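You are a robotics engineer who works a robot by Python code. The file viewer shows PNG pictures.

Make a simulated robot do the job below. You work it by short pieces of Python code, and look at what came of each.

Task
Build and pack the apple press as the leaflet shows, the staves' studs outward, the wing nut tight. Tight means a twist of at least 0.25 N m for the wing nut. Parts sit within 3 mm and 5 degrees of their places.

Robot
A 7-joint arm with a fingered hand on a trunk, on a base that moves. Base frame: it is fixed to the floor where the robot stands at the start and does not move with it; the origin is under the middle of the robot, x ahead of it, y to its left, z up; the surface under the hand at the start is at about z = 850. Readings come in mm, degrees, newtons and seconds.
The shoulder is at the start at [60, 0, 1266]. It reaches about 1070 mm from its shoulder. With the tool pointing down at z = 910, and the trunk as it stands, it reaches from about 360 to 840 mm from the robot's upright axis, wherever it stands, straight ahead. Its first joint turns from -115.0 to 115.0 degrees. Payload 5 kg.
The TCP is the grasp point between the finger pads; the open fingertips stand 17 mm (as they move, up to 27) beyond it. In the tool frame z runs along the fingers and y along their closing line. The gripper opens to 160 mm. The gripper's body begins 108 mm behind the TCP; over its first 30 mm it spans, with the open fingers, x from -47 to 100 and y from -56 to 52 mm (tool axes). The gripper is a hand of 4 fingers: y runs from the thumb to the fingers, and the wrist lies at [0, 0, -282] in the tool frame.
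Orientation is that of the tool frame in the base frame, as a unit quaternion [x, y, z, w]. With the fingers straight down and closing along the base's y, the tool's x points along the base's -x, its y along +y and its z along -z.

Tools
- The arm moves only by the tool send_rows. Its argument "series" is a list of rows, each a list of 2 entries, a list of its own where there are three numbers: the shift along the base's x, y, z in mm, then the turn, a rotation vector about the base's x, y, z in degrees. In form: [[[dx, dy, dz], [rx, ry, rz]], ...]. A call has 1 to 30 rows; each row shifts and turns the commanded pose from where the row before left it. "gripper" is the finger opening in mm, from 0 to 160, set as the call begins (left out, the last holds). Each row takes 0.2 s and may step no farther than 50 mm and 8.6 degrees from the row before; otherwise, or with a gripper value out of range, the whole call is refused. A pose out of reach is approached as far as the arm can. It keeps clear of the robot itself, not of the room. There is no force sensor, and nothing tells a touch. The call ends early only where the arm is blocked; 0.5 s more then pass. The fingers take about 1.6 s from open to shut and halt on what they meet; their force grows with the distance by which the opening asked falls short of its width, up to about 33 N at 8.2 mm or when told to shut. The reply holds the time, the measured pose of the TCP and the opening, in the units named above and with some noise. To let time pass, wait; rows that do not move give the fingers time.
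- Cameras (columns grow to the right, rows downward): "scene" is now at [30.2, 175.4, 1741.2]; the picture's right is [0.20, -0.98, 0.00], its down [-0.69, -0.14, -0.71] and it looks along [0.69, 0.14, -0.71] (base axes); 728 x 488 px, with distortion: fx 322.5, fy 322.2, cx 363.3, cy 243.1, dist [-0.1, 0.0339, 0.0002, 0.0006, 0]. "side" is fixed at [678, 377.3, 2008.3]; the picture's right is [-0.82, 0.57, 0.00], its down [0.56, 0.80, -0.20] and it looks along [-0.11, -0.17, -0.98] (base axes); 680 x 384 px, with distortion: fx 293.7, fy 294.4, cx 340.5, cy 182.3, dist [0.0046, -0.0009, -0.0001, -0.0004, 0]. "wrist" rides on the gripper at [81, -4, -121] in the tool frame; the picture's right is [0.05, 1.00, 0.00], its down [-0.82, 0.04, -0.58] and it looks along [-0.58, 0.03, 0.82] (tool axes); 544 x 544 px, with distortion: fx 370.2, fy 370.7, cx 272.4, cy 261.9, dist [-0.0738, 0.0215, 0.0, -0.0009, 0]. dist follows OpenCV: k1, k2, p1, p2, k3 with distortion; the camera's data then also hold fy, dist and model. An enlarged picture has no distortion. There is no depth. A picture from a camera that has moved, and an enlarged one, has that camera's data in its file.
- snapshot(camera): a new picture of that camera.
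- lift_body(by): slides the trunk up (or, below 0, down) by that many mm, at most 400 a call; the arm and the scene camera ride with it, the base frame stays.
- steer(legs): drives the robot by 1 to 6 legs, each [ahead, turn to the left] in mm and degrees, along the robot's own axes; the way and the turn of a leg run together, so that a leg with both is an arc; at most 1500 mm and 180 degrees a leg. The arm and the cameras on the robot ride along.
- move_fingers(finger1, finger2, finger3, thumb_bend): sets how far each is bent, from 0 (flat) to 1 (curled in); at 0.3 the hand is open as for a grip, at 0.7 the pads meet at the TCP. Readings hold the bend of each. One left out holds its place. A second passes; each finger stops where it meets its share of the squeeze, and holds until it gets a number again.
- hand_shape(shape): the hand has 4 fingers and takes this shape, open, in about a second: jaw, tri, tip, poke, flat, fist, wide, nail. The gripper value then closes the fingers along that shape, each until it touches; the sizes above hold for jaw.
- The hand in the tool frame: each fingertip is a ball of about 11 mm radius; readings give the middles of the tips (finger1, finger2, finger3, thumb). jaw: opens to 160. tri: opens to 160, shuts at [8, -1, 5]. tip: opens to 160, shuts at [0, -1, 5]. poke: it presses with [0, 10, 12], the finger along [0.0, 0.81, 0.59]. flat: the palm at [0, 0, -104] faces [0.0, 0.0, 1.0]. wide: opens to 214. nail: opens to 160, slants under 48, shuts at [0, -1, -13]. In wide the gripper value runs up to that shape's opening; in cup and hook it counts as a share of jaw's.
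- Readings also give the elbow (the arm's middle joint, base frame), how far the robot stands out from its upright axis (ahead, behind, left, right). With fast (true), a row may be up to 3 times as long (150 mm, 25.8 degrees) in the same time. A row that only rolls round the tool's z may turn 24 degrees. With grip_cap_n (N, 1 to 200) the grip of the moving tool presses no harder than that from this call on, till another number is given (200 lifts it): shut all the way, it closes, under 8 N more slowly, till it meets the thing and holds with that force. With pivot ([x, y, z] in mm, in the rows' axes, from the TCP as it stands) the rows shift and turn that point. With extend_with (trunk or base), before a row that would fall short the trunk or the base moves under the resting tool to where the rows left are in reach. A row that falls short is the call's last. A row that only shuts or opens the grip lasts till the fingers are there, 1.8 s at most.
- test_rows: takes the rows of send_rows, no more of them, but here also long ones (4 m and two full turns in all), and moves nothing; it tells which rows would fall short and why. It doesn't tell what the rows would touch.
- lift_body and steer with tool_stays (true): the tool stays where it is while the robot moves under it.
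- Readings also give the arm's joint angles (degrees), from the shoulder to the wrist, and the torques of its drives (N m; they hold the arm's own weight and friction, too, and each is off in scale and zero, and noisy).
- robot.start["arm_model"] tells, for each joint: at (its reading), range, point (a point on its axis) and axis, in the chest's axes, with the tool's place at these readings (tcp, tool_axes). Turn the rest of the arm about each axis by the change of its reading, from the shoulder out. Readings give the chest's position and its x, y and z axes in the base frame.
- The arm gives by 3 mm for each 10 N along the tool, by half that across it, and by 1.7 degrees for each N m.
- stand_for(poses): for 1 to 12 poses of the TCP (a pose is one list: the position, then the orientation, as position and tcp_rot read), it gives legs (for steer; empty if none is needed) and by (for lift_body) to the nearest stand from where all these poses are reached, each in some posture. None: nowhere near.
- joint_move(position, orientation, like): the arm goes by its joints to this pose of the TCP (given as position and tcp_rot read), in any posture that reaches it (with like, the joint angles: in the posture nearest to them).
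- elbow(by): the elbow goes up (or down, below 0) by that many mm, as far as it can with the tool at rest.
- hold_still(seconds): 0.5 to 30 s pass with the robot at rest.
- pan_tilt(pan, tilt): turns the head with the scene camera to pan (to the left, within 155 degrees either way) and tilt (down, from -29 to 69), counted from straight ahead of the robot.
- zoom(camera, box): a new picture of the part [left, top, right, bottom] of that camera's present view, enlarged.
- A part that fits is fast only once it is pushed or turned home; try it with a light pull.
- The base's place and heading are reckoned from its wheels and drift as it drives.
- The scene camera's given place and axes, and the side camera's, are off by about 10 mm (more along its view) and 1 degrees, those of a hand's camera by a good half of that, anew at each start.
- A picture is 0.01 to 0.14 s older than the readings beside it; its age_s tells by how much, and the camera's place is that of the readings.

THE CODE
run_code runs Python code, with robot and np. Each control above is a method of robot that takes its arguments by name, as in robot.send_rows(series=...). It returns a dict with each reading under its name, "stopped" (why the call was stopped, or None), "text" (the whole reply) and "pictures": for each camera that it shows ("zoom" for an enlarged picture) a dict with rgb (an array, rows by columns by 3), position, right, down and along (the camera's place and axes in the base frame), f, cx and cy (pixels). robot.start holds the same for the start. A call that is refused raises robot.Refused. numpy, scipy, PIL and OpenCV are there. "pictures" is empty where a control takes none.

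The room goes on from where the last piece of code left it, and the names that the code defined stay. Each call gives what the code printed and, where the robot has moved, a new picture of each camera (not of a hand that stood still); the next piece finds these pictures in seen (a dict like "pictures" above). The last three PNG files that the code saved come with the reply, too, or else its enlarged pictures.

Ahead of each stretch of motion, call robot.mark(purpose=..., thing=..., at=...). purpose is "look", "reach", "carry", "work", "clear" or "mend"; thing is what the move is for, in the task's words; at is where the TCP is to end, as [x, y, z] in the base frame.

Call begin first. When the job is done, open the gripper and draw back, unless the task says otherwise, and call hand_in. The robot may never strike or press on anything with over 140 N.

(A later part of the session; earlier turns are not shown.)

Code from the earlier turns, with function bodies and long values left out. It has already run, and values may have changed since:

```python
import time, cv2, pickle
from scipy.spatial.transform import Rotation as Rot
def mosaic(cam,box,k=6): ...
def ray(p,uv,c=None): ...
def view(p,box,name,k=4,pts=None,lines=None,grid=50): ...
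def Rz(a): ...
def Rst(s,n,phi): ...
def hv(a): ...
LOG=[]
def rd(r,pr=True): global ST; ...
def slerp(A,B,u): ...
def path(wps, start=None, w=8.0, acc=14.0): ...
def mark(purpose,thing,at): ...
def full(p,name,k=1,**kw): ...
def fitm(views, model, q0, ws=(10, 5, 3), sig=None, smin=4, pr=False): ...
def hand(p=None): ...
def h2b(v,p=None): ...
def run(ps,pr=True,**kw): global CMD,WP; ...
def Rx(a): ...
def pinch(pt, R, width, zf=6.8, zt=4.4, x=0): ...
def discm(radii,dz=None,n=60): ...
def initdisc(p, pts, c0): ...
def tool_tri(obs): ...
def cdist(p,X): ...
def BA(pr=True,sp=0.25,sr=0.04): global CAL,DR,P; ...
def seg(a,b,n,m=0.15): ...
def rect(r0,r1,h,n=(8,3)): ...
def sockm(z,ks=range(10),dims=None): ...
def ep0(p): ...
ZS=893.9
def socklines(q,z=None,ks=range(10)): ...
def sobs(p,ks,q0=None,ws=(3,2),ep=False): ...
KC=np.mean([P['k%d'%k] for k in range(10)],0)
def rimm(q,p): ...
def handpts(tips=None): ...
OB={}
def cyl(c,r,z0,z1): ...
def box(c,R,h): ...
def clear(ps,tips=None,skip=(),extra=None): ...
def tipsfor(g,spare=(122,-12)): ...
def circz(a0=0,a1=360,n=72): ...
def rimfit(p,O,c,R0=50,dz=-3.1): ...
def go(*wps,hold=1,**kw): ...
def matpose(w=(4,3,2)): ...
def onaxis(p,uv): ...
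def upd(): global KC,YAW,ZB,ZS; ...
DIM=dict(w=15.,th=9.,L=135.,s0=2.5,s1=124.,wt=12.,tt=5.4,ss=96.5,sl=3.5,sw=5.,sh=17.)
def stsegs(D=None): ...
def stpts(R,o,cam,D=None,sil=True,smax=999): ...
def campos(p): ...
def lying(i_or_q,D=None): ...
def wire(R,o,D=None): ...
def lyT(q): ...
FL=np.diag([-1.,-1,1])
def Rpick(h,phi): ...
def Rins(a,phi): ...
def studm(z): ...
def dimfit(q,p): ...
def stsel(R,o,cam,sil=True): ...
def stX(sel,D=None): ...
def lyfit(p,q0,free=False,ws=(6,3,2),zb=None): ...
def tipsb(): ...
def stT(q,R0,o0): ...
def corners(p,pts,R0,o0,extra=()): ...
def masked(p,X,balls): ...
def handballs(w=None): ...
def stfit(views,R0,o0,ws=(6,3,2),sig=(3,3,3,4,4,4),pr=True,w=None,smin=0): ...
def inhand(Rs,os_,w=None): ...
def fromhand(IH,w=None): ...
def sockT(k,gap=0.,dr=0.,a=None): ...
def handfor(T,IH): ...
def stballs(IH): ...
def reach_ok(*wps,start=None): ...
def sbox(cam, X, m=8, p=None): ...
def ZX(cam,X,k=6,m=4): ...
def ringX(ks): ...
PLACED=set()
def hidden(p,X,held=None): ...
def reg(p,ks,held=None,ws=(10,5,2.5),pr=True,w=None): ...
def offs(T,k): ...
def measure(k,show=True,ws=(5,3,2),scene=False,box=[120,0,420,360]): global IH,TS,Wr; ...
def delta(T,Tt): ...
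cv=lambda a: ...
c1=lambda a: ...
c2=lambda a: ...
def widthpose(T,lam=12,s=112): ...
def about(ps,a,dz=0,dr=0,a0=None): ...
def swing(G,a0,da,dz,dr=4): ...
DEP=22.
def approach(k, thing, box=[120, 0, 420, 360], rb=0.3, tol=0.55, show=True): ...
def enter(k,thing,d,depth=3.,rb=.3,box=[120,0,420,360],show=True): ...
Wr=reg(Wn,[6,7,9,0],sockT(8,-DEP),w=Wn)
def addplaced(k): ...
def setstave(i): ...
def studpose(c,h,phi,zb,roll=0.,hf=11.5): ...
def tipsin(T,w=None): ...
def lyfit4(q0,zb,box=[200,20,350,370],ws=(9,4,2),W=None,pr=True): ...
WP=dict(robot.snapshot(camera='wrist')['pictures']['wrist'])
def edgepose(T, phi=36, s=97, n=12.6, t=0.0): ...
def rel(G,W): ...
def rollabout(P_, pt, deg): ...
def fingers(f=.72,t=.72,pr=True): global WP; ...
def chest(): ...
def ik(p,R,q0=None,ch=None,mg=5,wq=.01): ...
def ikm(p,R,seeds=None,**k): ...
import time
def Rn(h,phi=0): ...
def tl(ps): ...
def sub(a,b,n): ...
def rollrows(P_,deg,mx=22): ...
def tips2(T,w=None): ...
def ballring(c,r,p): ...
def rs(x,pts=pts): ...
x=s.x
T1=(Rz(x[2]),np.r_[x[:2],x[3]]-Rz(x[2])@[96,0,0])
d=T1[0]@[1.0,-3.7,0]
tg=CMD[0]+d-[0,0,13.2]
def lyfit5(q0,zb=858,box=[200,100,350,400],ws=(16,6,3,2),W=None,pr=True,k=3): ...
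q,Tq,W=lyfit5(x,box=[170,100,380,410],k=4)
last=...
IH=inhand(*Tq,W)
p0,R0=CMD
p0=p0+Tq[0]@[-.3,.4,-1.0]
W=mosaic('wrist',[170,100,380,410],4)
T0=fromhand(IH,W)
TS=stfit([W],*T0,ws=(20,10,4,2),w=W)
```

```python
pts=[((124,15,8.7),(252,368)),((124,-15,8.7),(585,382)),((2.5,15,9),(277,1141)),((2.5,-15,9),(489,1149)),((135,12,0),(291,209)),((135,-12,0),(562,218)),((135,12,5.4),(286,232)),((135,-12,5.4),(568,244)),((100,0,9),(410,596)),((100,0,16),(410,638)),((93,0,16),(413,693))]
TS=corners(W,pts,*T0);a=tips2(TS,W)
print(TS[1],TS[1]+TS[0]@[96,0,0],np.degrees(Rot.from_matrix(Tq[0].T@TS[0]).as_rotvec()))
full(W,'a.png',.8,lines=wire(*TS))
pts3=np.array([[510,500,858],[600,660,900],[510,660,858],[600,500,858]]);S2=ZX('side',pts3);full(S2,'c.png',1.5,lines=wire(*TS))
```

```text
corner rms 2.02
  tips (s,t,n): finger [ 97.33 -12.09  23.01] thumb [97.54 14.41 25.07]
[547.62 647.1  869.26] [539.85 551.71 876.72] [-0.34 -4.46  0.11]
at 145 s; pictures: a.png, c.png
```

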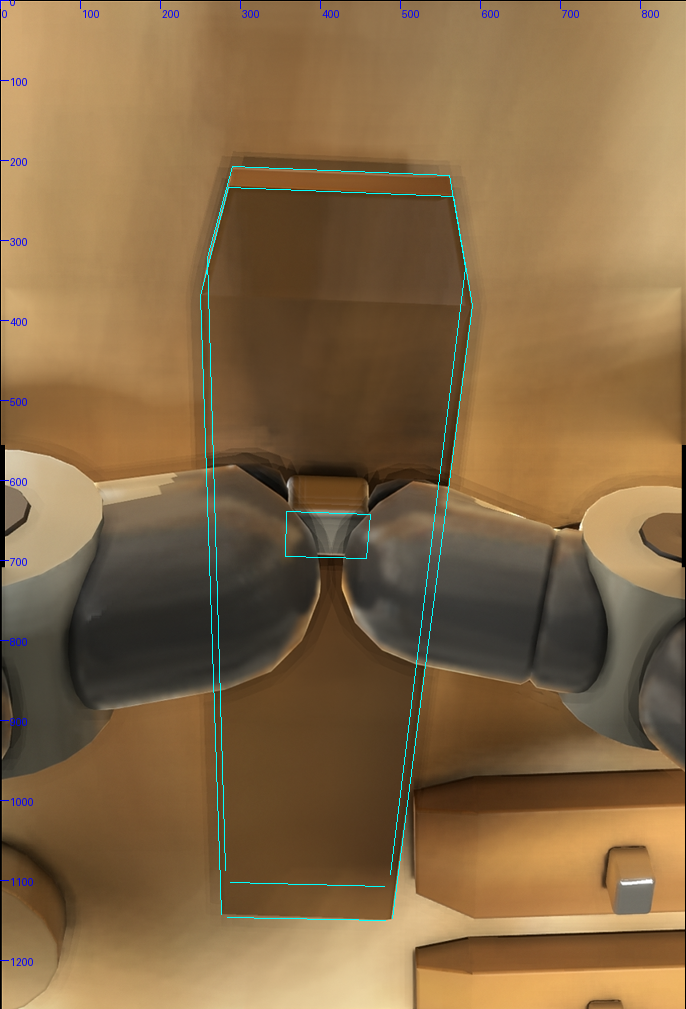

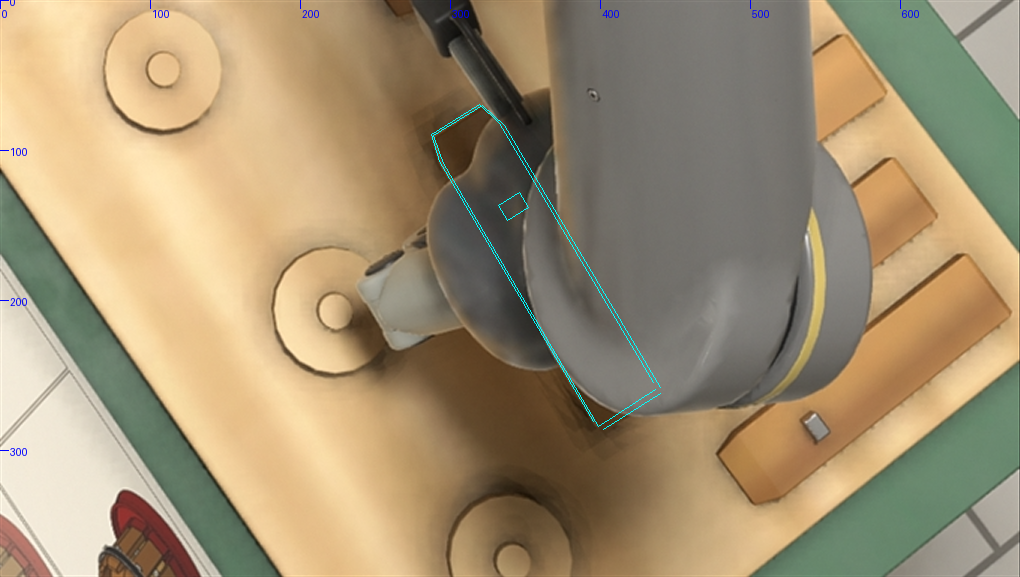

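```python
W0=W;time.sleep(3)
W=mosaic('wrist',[170,100,380,410],4)
a=W0['rgb'].astype(np.float32).mean(2);b=W['rgb'].astype(np.float32).mean(2);print(a.shape,b.shape)
for nm,(x0,y0,x1,y1) in dict(foot=(250,1090,510,1170),head=(240,190,600,400),stud=(340,580,480,700)).items():
    wm=np.eye(2,3,dtype=np.float32);cv2.findTransformECC(a[y0:y1,x0:x1],b[y0:y1,x0:x1],wm,cv2.MOTION_TRANSLATION);print(nm,wm[:,2])
view(W,[300,540,560,760],'a.png',4,grid=20);
```

```text
(1262, 858) (1262, 858)
foot [ 0.14 -0.01]
head [-0.18  0.03]
stud [-0.01  0.01]
at 145 s; pictures: a.png
```

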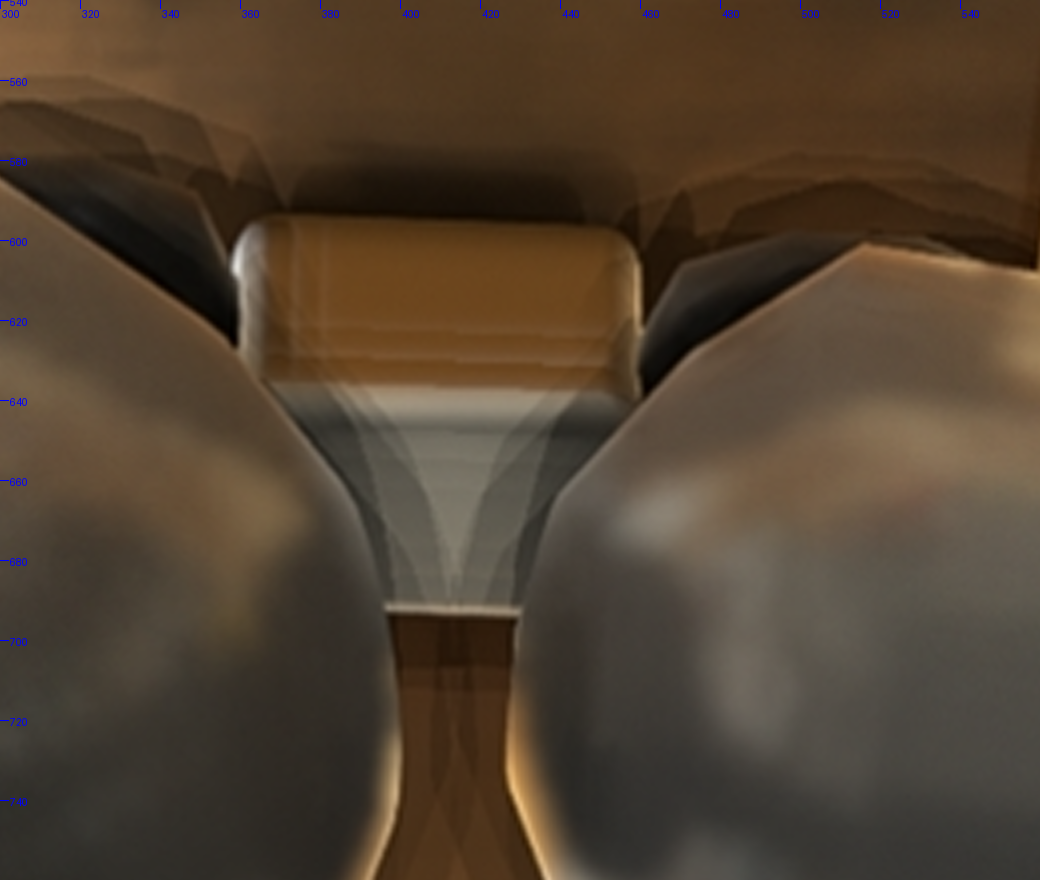

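```python
def hparts():
    parts=[seg((2.3,-13,9),(2.3,13,9),14,.05),seg((124,-13,9),(124,13,9),12,.05),seg((135,-11,0),(135,11,0),8,.05),seg((135,-11,5.4),(135,11,5.4),8,.05),seg((100,-3.5,9),(100,3.5,9),4,.05)]
    for g in(-1,1): parts+=[seg((4,g*15,8.4),(62,g*15,8.4),14,0),seg((106,g*15,8.4),(122,g*15,8.4),6,0)]
    return np.concatenate([a[0] for a in parts]),np.concatenate([a[1] for a in parts])
def hfit(W,T0,ws=(8,4,2),smin=0,sig=(1.5,1.5,1.5,1.5,3,3),pr=True):
    X,T=hparts();ok=X[:,0]>=smin;X,T=X[ok],T[ok];c=np.array([96.5,0,12])
    def tf(q): R=T0[0]@Rot.from_rotvec(np.radians(q[3:])).as_matrix();return R,T0[1]+T0[0]@(c+q[:3])-R@c
    def m(q,p): R,o=tf(q);return X@R.T+o,T@R.T
    return tf(fitm([W],m,np.zeros(6),ws,sig=np.array(sig,float),smin=1.,pr=pr))
TS=hfit(W,TS);IH=inhand(*TS,W)
def ihp(IH): print('  in hand: stud base',(IH[1]+IH[0]@[96.5,0,9]).round(2),'rot',np.degrees(Rot.from_matrix(np.diag([1,-1,-1.]).T@IH[0]).as_rotvec()).round(2))
ihp(IH)
for n in('st9','sd9'): OB.pop(n,None)
k=2;A=handfor(sockT(k,28,22),IH);B=handfor(sockT(k,9,2),IH)
wps=[(CMD[0]+[10,-30,70],slerp(CMD[1],A[1],.3),25,30),(np.array([630,330,1040]),slerp(CMD[1],A[1],.85),38,60),(A[0],A[1],32,15),(B[0],B[1],12)]
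ps=path(wps);print(A[0],B[0]);clear(ps,ST['fingertips'],extra=stballs(IH));print(reach_ok(*wps))
print([round(float((p+R@IH[1])[2])) for p,R in ps])
```

```text
fit [-0.01  0.14 -0.15 -0.71  0.08 -0.03] n 86 med 0.09 inl 0.91
  in hand: stud base [ 0.25 -1.16  3.21] rot [-0.85 -4.43  0.06]
[ 692.28   89.02 1016.95] [693.94  69.09 997.95]
clear 21 {'stack': (7.9, 20, [-20.0, -1.0, 9.0]), 'sockets': (8.0, 20, [-91.0, 10.0, 15.0]), 'st7': (8.6, 0, [-91.0, 10.0, 15.0]), 'table': (12.4, 0, [-91.0, -11.0, 15.0]), 'st6': (13.2, 0, [-31.0, 99.0, 2.0]), 'tray': (15.5, 20, [-91.0, 10.0, 15.0]), 'sd6': (23.5, 0, [-31.0, 99.0, 2.0])}
True
[871, 876, 884, 893, 900, 905, 910, 917, 925, 933, 938, 938, 936, 933, 930, 928, 925, 922, 917, 908, 901]
at 145 s; pictures: scene, wrist, side
```

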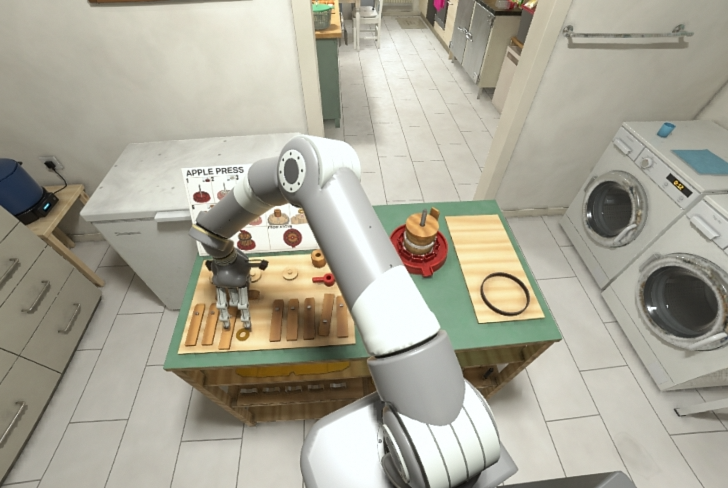

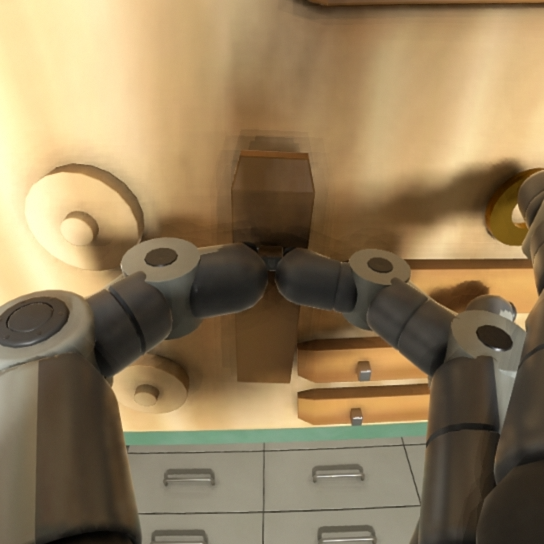

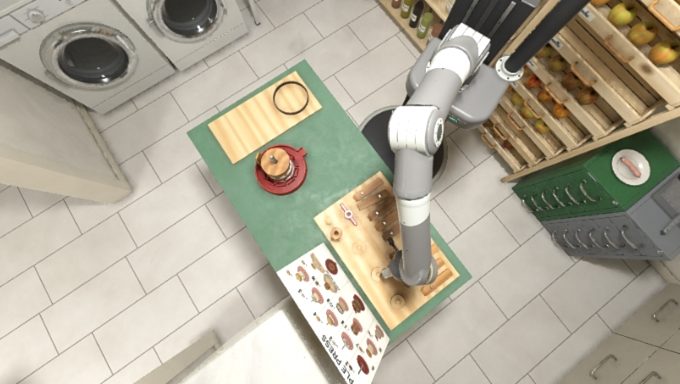

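```python
mark('carry','stave',B[0]);go(*wps,hold=2)
W=mosaic('wrist',[150,100,400,480],4);T0=fromhand(IH,W)
full(W,'a.png',1,lines=wire(*T0)+socklines(np.r_[KC[:2],YAW],ZS,[1,2,3]))
```

```text
t 149.9 stop None pos [697.5, 68.1, 999.4] rot [0.542, -0.496, 0.504, 0.453] gap 0.9 nail 
 tips [[29.9, 95.2, 3.9], [-0.4, 11.0, -11.0], [-30.3, 94.7, 4.1], [0.1, -13.9, -12.8]] bend [0.27, 0.74, 0.27, 0.85] 
 q [-6.1, 75.4, -12.0, 73.1, -98.5, 104.8, -156.3] tau [-0.9, -32.25, -4.82, -8.09, -0.83, 0.45, -0.12] trunk [24.2, 113.9, 1268.7]
 rows 23 hand [ 697.6    68.27 1000.99] err [ 3.66 -0.82  3.04] [ 0.23 -0.36 -0.01]
at 150 s; pictures: scene, wrist, side, a.png
```

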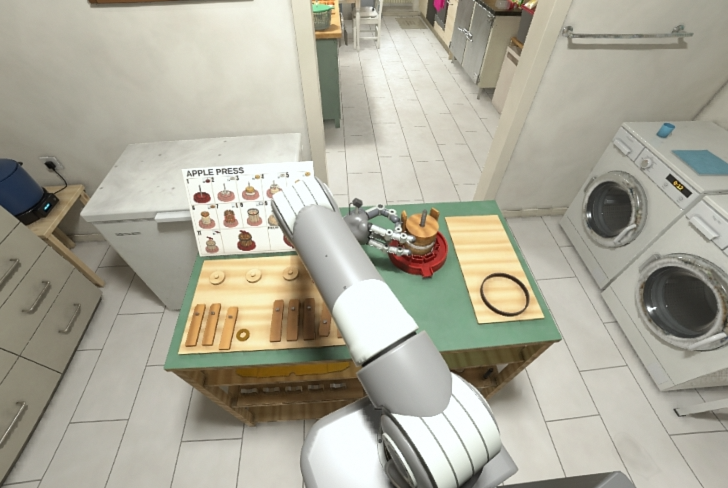

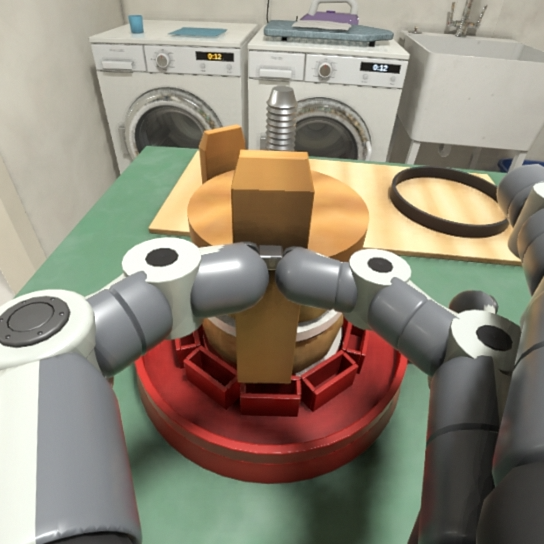

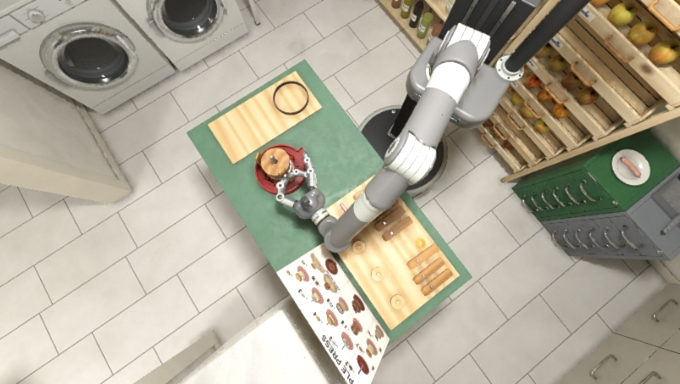

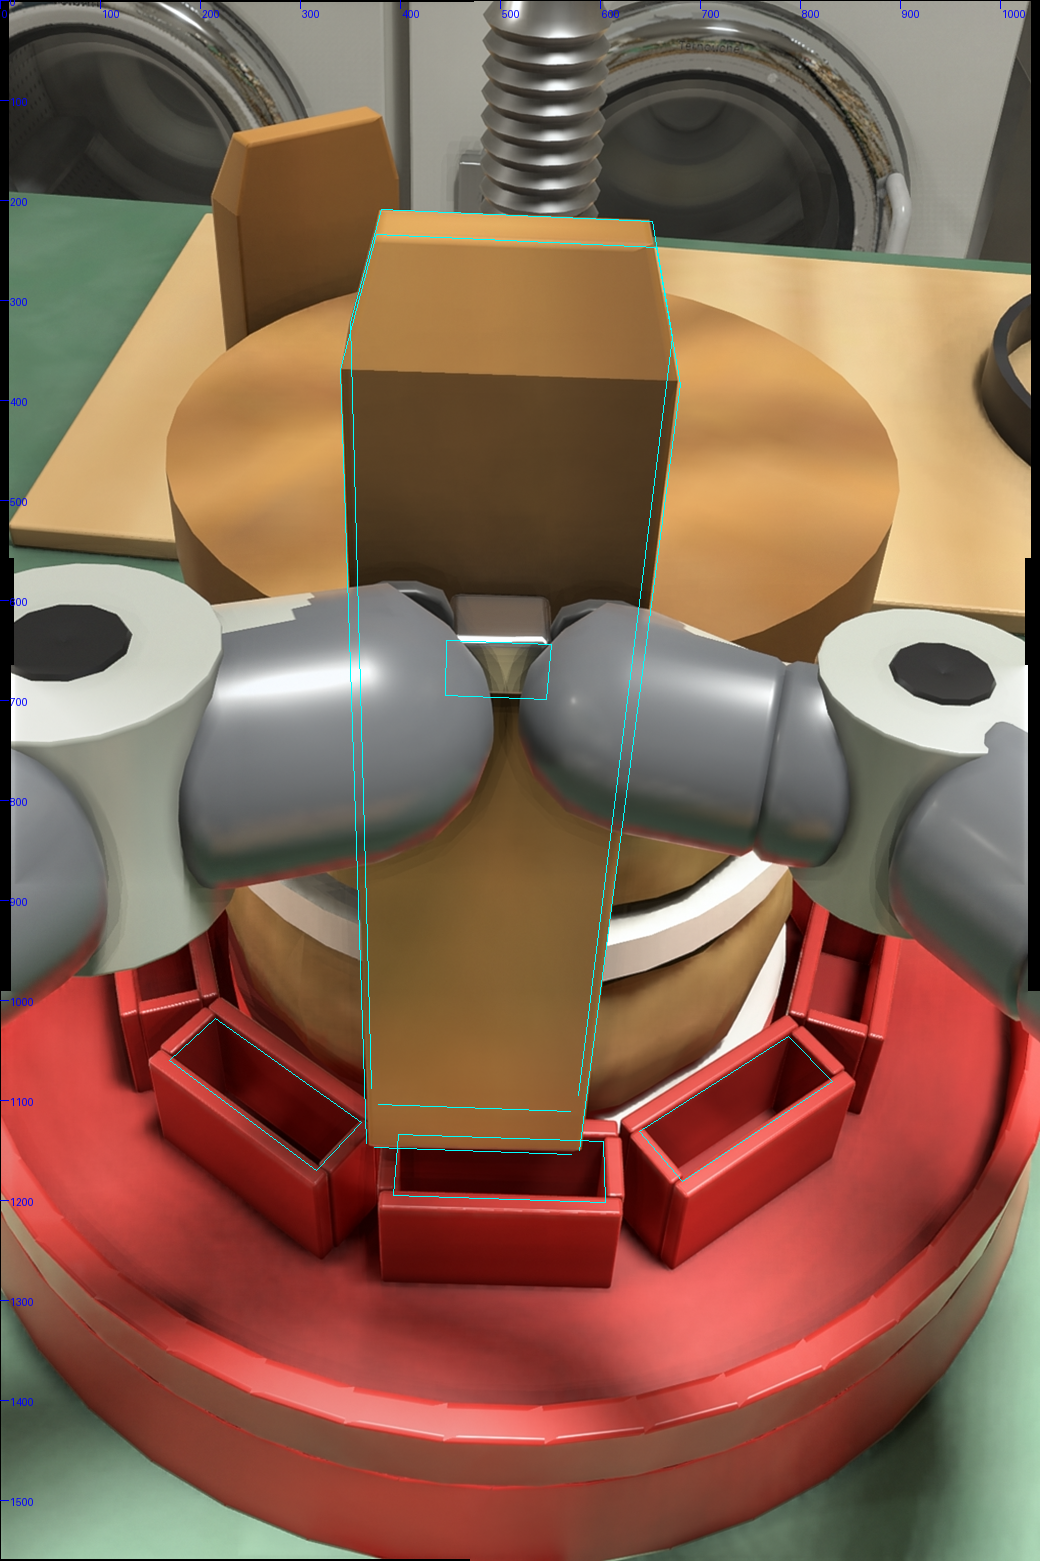

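```python
def meas(k,show=True,box=[170,100,390,440],W=None,kk=4):
    global IH,TS,Wr
    W=W or mosaic('wrist',box,kk);T0=fromhand(IH,W)
    Wr=reg(W,[(k+j)%10 for j in(-2,-1,0,1,2) if (k+j)%10 not in PLACED],T0);T0=fromhand(IH,Wr)
    TS=hfit(Wr,T0,smin=max(0,ZS+3-T0[1][2]));IH=inhand(*TS,Wr);ihp(IH);r=offs(TS,k)
    if show: full(Wr,'a.png',.7,lines=wire(*TS)+socklines(np.r_[KC[:2],YAW],ZS,[(k+j)%10 for j in(-1,0,1)]))
    return r
d,e=meas(2,W=W)
S1=ZX('scene',np.array([[640,0,880],[760,120,1040],[640,120,880],[760,0,880]]));full(S1,'b.png',1.5,lines=wire(*TS)+socklines(np.r_[KC[:2],YAW],ZS,[2,3,4]))
```

```text
fit [-0.07 -0.12  1.37  0.  ] n 98 med 0.24 inl 0.98
  fit [-0.13 -0.03 -0.46  0.84  0.28  0.15] n 84 med 0.08 inl 0.94
  in hand: stud base [ 0.15 -1.16  3.68] rot [-0.02 -4.15  0.24]
  foot: gap 10.49 tang 4.11 rad 1.34 | twist 0.83 lean(r) -0.48 lean(t) -0.22
at 150 s; pictures: a.png, b.png
```

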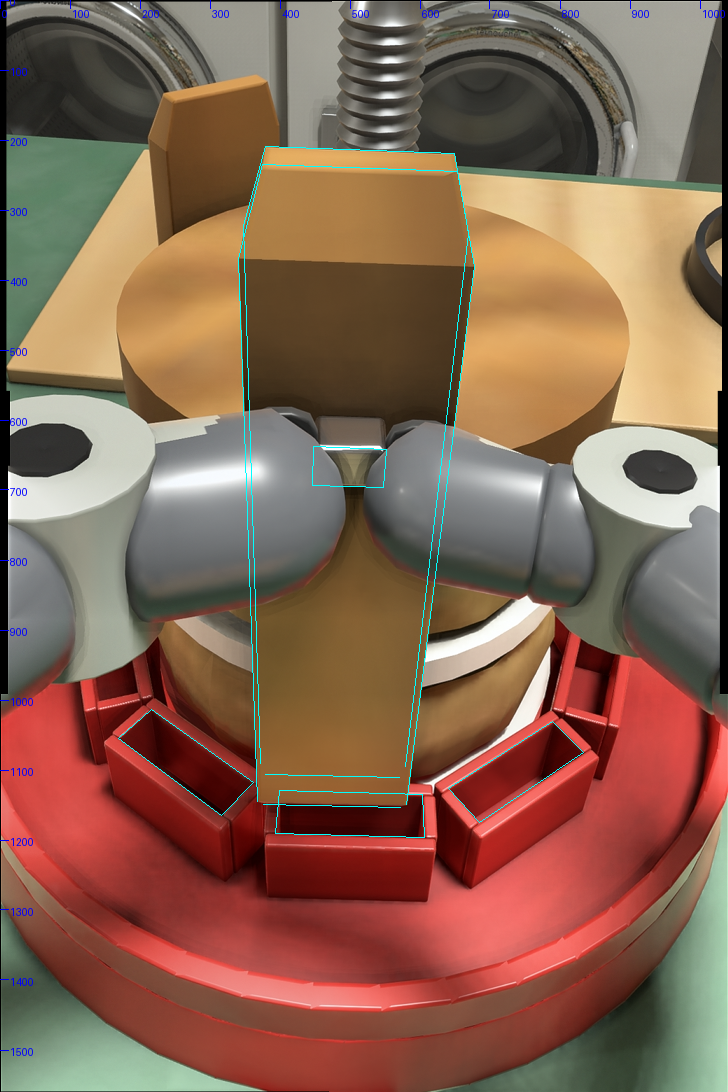

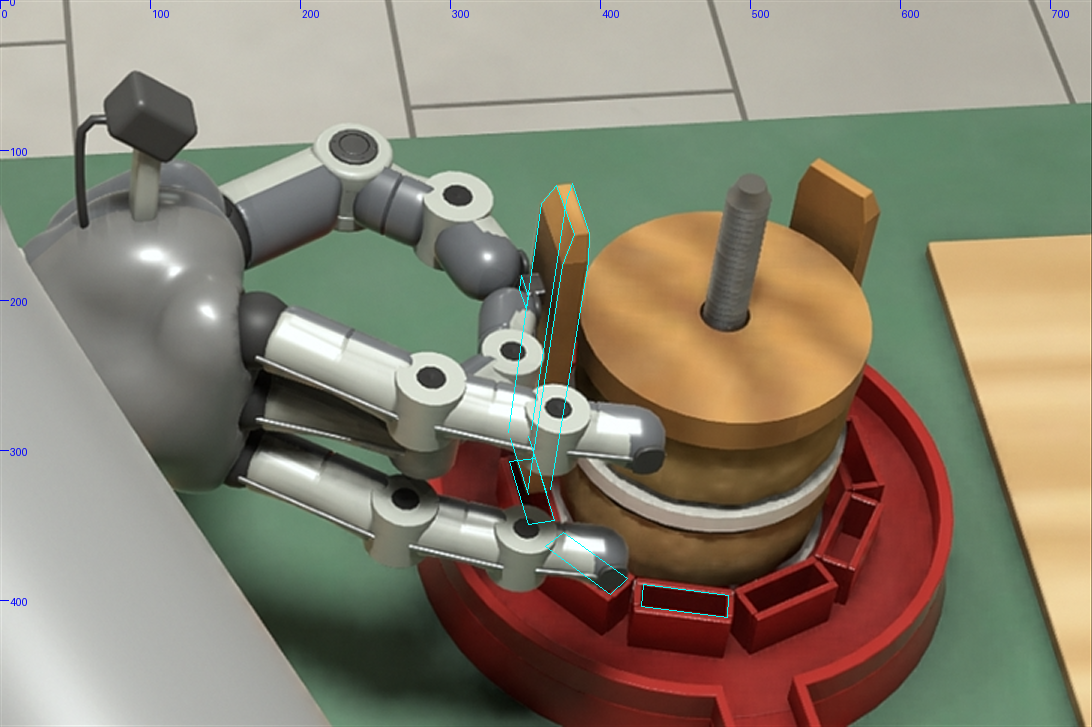

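```python
B=delta(TS,sockT(2,1.6,.3));mark('carry','stave',B[0]);go((B[0]+[0,0,3],B[1],5,2),(B[0],B[1],3),hold=1,pr=False);d,e=meas(2)
view(Wr,[200,900,700,1300],'b.png',2,grid=50);
```

```text
fit [ 0.28 -0.7   1.06 -0.02] n 89 med 0.23 inl 0.96
  fit [ 0.02  0.01 -0.05 -0.1   0.06 -0.  ] n 85 med 0.1 inl 0.92
  in hand: stud base [ 0.16 -1.17  3.73] rot [-0.12 -4.09  0.23]
  foot: gap 1.97 tang -0.80 rad -0.12 | twist -0.06 lean(r) 0.39 lean(t) -0.01
at 151 s; pictures: scene, wrist, side, a.png, b.png
```

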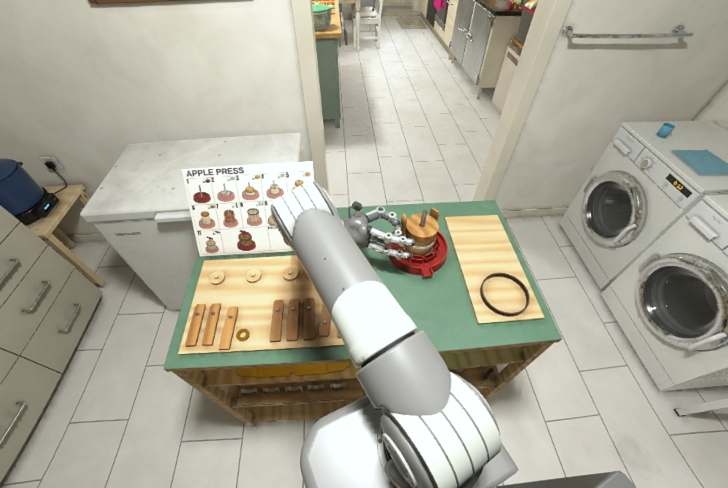

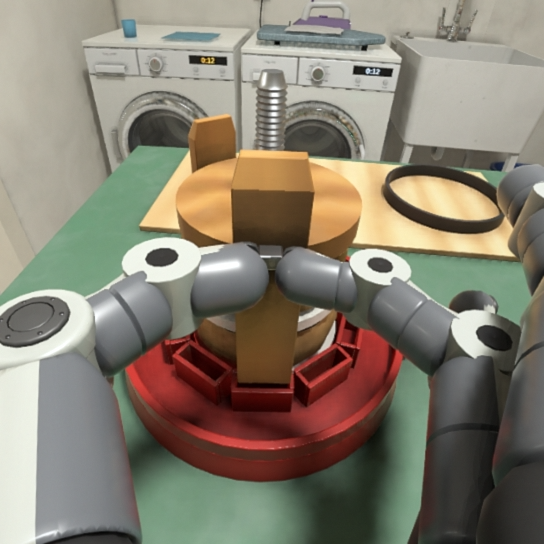

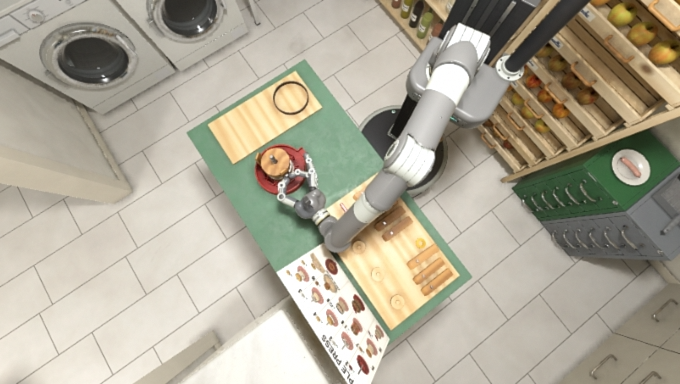

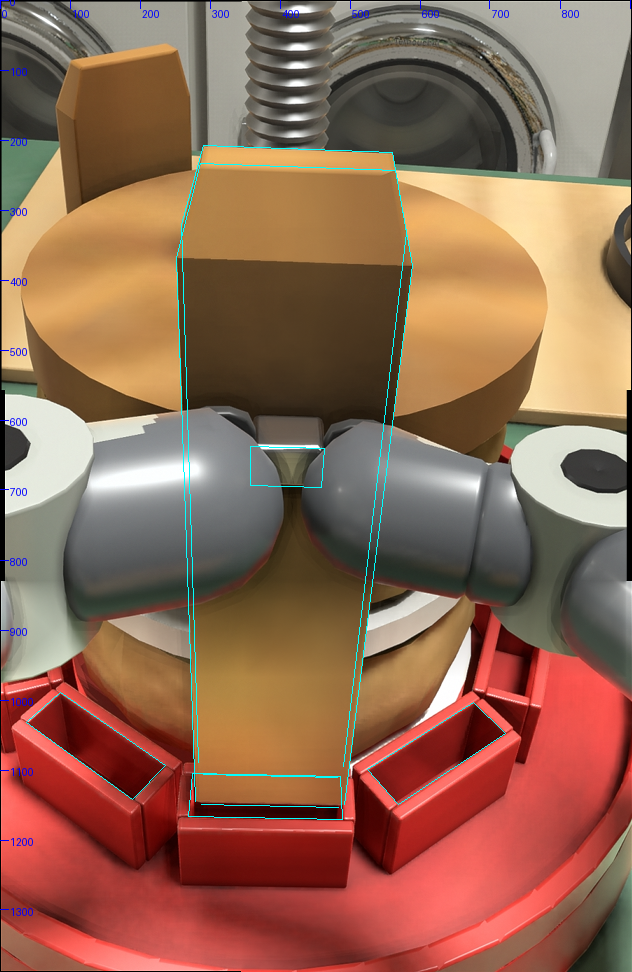

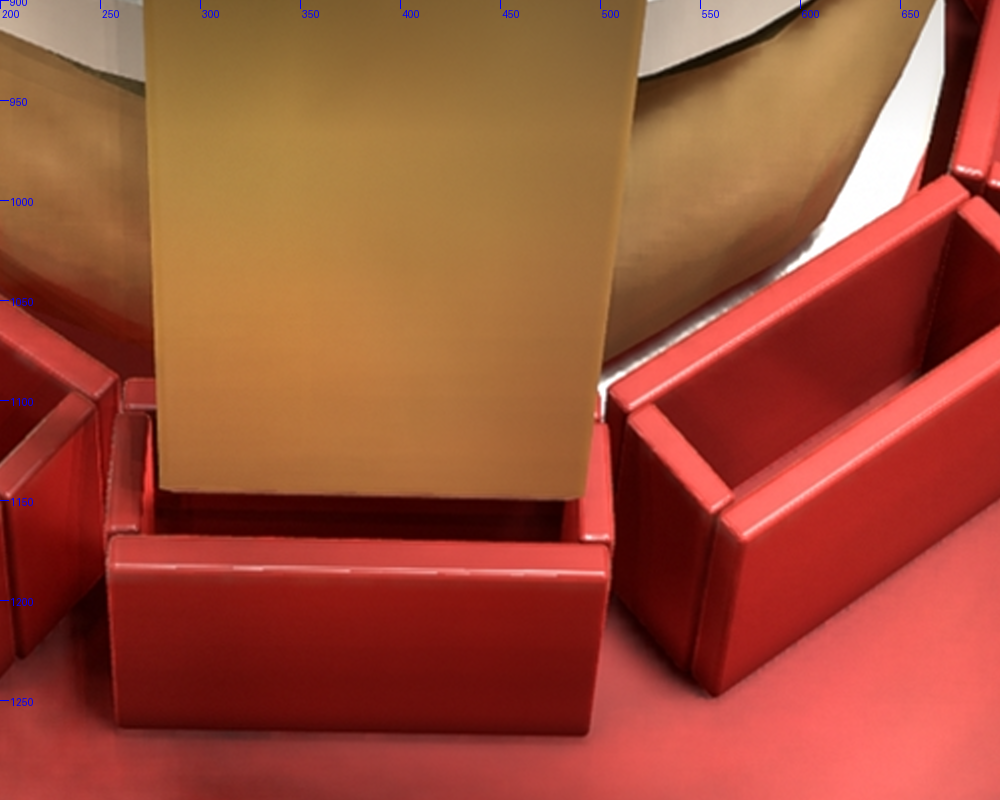

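```python
def enter2(k,d,depth=6.,rb=.3,g=1.):
    lat=(sockT(k)[0]@[0,-d[1],rb-d[2]])*g
    mark('work','stave',CMD[0]-[0,0,DEP+d[0]])
    go((CMD[0]+lat-[0,0,max(d[0]-.8,.2)],None,2),(CMD[0]+lat-[0,0,d[0]+depth],None,3),hold=1,pr=False)
    print(' gap reading',ST['finger_gap'],'err',hand()[0]-CMD[0]);return meas(k)
d,e=enter2(2,d)
```

```text
gap reading 0.9 err [ 1.24 -0.87  2.33]
  fit [-0.5  -1.3  -0.03  0.01] n 80 med 0.19 inl 0.94
  fit [ 0.05  0.    0.06  0.11 -0.12 -0.21] n 66 med 0.15 inl 0.88
  in hand: stud base [ 0.22 -1.18  3.67] rot [ 0.   -4.21  0.03]
  foot: gap -5.53 tang -0.61 rad 1.04 | twist -0.01 lean(r) 0.58 lean(t) -0.27
at 152 s; pictures: scene, wrist, side, a.png
```

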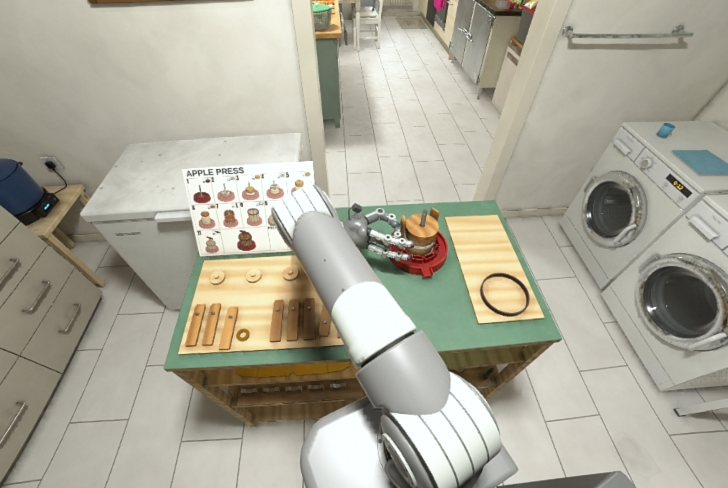

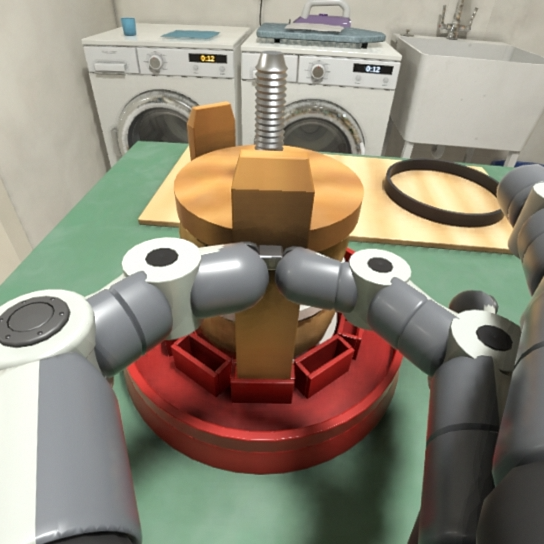

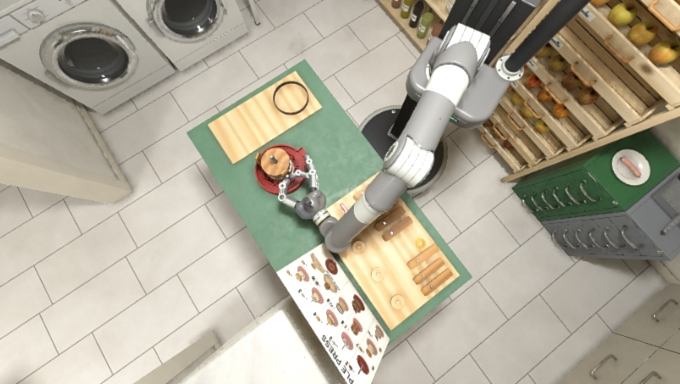

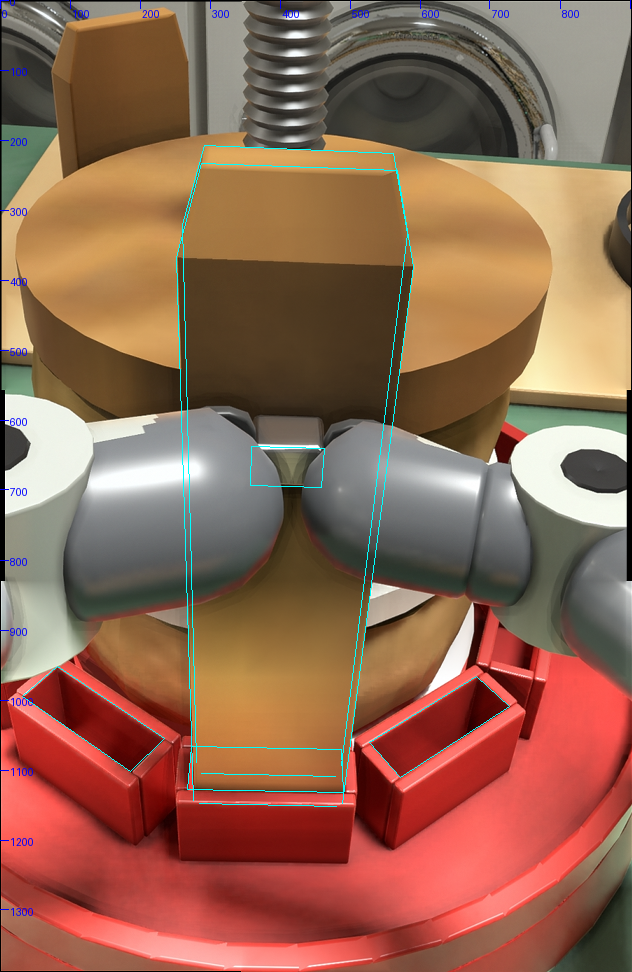

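```python
hp,hR=hand(WP)
for nm,uv,x in [('thIP',(160,256),13),('thMCP',(33,316),15),('fDIP',(380,264),11),('fPIP',(493,337),12)]:
    t,dd=ray(WP,uv);t=(t-hp)@hR;dd=dd@hR;print(nm,(t+dd*(x-t[0])/dd[0]).round(1))
print(ST['fingertips'])
```

```text
thIP [ 13.  -37.6 -20.3]
thMCP [ 15.  -61.6 -51.5]
fDIP [ 11.   35.8 -18. ]
fPIP [ 12.   57.7 -51.6]
[[29.9, 95.2, 3.9], [-0.4, 11.0, -11.0], [-30.3, 94.7, 4.1], [0.1, -13.9, -12.8]]
at 152 s; pictures: none, as the robot has not moved
```

```python
def handpts(tips=None):
    tips=np.array(ST['fingertips'] if tips is None else tips,float);S=[]
    for i,t in enumerate(tips):
        sg=-1 if i==3 else 1;y=abs(t[1]);r=12.5 if i==3 else 10.5
        if i in(1,3) and t[2]<-5: J=[np.array([t[0],sg*36,-108]),t+[0,sg*(47-.35*(y-12)),-39.5],t+[0,sg*24.5,-7.3],t];rr=(14,15,r+2.5,r)
        else: J=[np.array([t[0],sg*36,-108]),np.array([t[0],sg*(0.55*y+38),-55-max(0,60-y)*.12]),np.array([t[0],t[1]+sg*np.interp(y,[11,70,125],[22,12,-12]),t[2]-np.interp(y,[11,70],[16,22])]),t];rr=(14,14,r+2,r)
        for a,b,ra,rb in zip(J,J[1:],rr,rr[1:]):
            for u in np.linspace(0,1,5): S.append(np.r_[a+(b-a)*u,ra+(rb-ra)*u])
    for x in(-22,22):
        for y in(-31,0,27):
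            for z in(-130,-150): S.append([x,y,z,26])
    S+=[[86,-4,-126,21],[62,-4,-135,12],[-60,0,-137,11],[-58,0,-155,11],[0,0,-190,45],[0,0,-235,60],[0,0,-282,68]]
    return np.array(S,float)
def ntips(g,spare=(122,-12)): return [[30,*spare],[0,g/2+9,-11.3],[-30,*spare],[0,-g/2-13.5,-13.3]]
def topgrip(T,lam=6,s=117,n=6.):
    R=Rst(T[0][:,0],T[0][:,2],90-lam)@FL;p,R=pinch(T[1]+T[0]@[s,0,n],R,27,-11,-13);return p-R@[0,-1.2,0],R
def troll(P_,deg,mx=22):
    n=int(np.ceil(abs(deg)/mx))+1;w=np.ones(n);w[[0,-1]]=.55;a=np.cumsum(w)/w.sum()*deg
    return [(P_[0],P_[1]@Rz(x)) for x in a]
def regrip_path(k,H,roll1=60):
    n=hv(YAW+36*k);G=topgrip(sockT(k,-DEP));U=G[0]+14*n+[0,0,42]
    ps=path([(H[0]+16*n+[0,0,2],H[1],12,10),(H[0]+28*n+[0,0,40],slerp(H[1],G[1]@Rz(-180+roll1),.5),20,20),(U,G[1]@Rz(-180+roll1),20)],start=H)
    ps+=troll(ps[-1],180-roll1);ps+=path([(G[0]+[0,0,20]+2*n,G[1],14,10),(G[0]+[0,0,6],G[1],10)],start=ps[-1]);return ps,G
H=(CMD[0]+[0,0,-16.2]+sockT(2)[0]@[0,.4,-.5],CMD[1])
addplaced(2);ps,G=regrip_path(2,H);print(len(ps),G[0]);clear(ps,ntips(42));clear(ps[2:],ntips(42))
print(tl([H]+ps[:29]))
for k,lean in((9,4),(0,4),(1,4)):
    T=sockT(k,-8);IHt=(G[1].T@sockT(2,-DEP)[0],(sockT(2,-DEP)[1]-G[0])@G[1]);print(k,ikm(*handfor((T[0]@Rot.from_rotvec([0,np.radians(-lean),0]).as_matrix(),T[1]),IHt),seeds=[[0,60,0,60,-20,65,0]]))
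```

```text
27 [697.61  59.91 975.58]
clear 27 {'spindle': (-1.9, 17, [0.0, -63.0, -29.0]), 'pl2': (5.7, 25, [0.0, 30.0, -11.0]), 'stack': (11.7, 26, [0.0, -34.0, -13.0]), 'block': (17.6, 0, [0.0, 0.0, -282.0]), 'ps2': (20.9, 0, [0.0, -34.0, -13.0])}
clear 25 {'spindle': (-1.9, 15, [0.0, -63.0, -29.0]), 'pl2': (5.7, 23, [0.0, 30.0, -11.0]), 'stack': (11.7, 24, [0.0, -34.0, -13.0]), 'ps2': (24.5, 24, [0.0, -34.0, -13.0])}
every row is in reach
fingertips at the last pose, as now bent (base frame): [[791.0, 97.0, 979.0], [709.0, 62.0, 994.0], [795.0, 37.0, 986.0], [684.0, 60.0, 995.0]]
9 (array([ 26.,  70., -19.,  42., -13.,  95.,  56.]), 0.0)
0 (array([ 20.,  64., -17.,  53., -16.,  84.,  32.]), 0.0)
1 (array([ 16.,  54., -13.,  73., -17.,  66.,  10.]), 0.0)
at 152 s; pictures: scene, wrist, side
```

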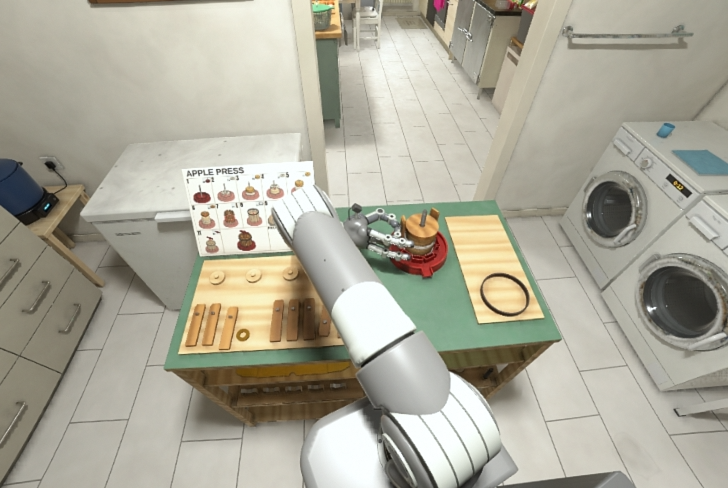

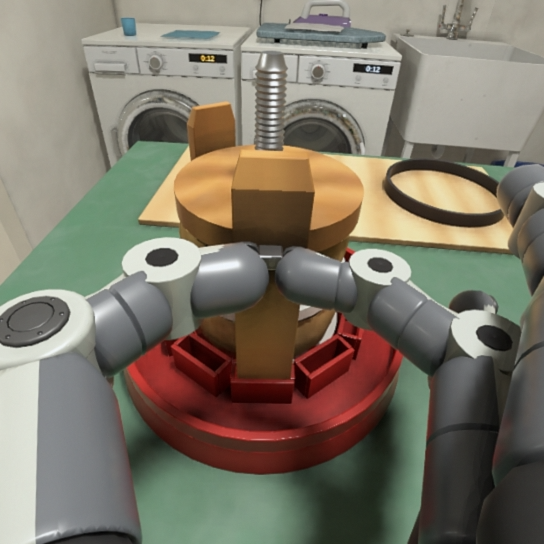

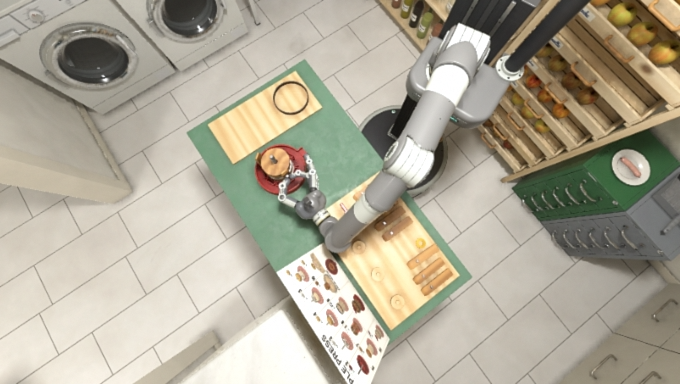

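```python
def regrip_path(k,H,roll1=60):
    n=hv(YAW+36*k);G=topgrip(sockT(k,-DEP));U=G[0]+30*n+[0,0,46]
    ps=path([(H[0]+16*n+[0,0,1],H[1],12,10),(H[0]+32*n+[0,0,36],slerp(H[1],G[1]@Rz(-180+roll1),.5),20,20),(U,G[1]@Rz(-180+roll1),20)],start=H)
    ps+=troll(ps[-1],180-roll1);ps+=path([(G[0]+[0,0,32]+2*n,G[1],16,12),(G[0]+[0,0,8],G[1],10)],start=ps[-1]);return ps,G
H=(CMD[0]+[0,0,-15]+sockT(2)[0]@[0,.4,-.5],CMD[1]);ps,G=regrip_path(2,H);clear(ps,ntips(42))
mark('work','stave',H[0]);go((H[0],H[1],6),hold=1,pr=False);print(ST['finger_gap'],hand()[0]-CMD[0])
d,e=meas(2,show=False)
mark('reach','stave',G[0]);run([(H[0]+[0,0,.05],H[1]),(H[0]+hv(YAW+72)*.5,H[1])]+ps+[ps[-1]],gripper=42.)
W=mosaic('wrist',[130,80,410,400],3);Wr=reg(W,[1,2,3],sockT(2,-DEP));full(Wr,'a.png',1,lines=wire(*sockT(2,-DEP))+socklines(np.r_[KC[:2],YAW],ZS,[1,2,3]))
```

```text
clear 28 {'pl2': (5.7, 26, [0.0, 30.0, -11.0]), 'stack': (12.9, 27, [0.0, -34.0, -13.0]), 'spindle': (14.2, 17, [0.0, -63.0, -29.0]), 'block': (18.1, 0, [0.0, 0.0, -282.0]), 'ps2': (20.9, 0, [0.0, -34.0, -13.0])}
0.9 [2.02 0.71 0.88]
  fit [ 0.55  0.65 -1.36 -0.12] n 71 med 0.17 inl 0.99
  fit [-0.01 -0.    0.05  0.11  0.24 -0.02] n 61 med 0.2 inl 0.89
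  in hand: stud base [ 0.19 -1.18  3.62] rot [ 0.11 -3.97  0.01]
  foot: gap -20.70 tang -0.51 rad 0.76 | twist 0.14 lean(r) 0.27 lean(t) -0.36
t 161.0 stop None pos [698.6, 58.4, 983.5] rot [0.675, 0.735, -0.02, 0.053] gap 40.6 nail 
 tips [[29.3, 123.6, -12.7], [-0.4, 31.0, -11.2], [-29.9, 121.6, -12.8], [-0.4, -33.3, -13.7]] bend [0.02, 0.64, 0.02, 0.5] 
 q [29.1, 44.8, 4.4, 89.9, -25.8, 49.7, -13.4] tau [-0.94, -30.04, 0.21, -10.83, 0.16, -0.45, 0.09] trunk [24.2, 114.5, 1265.4]
 rows 31 hand [700.17  59.47 985.26] err [ 2.56 -0.44  1.68] [ 0.03  0.07 -0.1 ]
  fit [-0.19  0.1   0.7  -0.03] n 100 med 0.38 inl 0.83
at 161 s; pictures: scene, wrist, side, a.png
```

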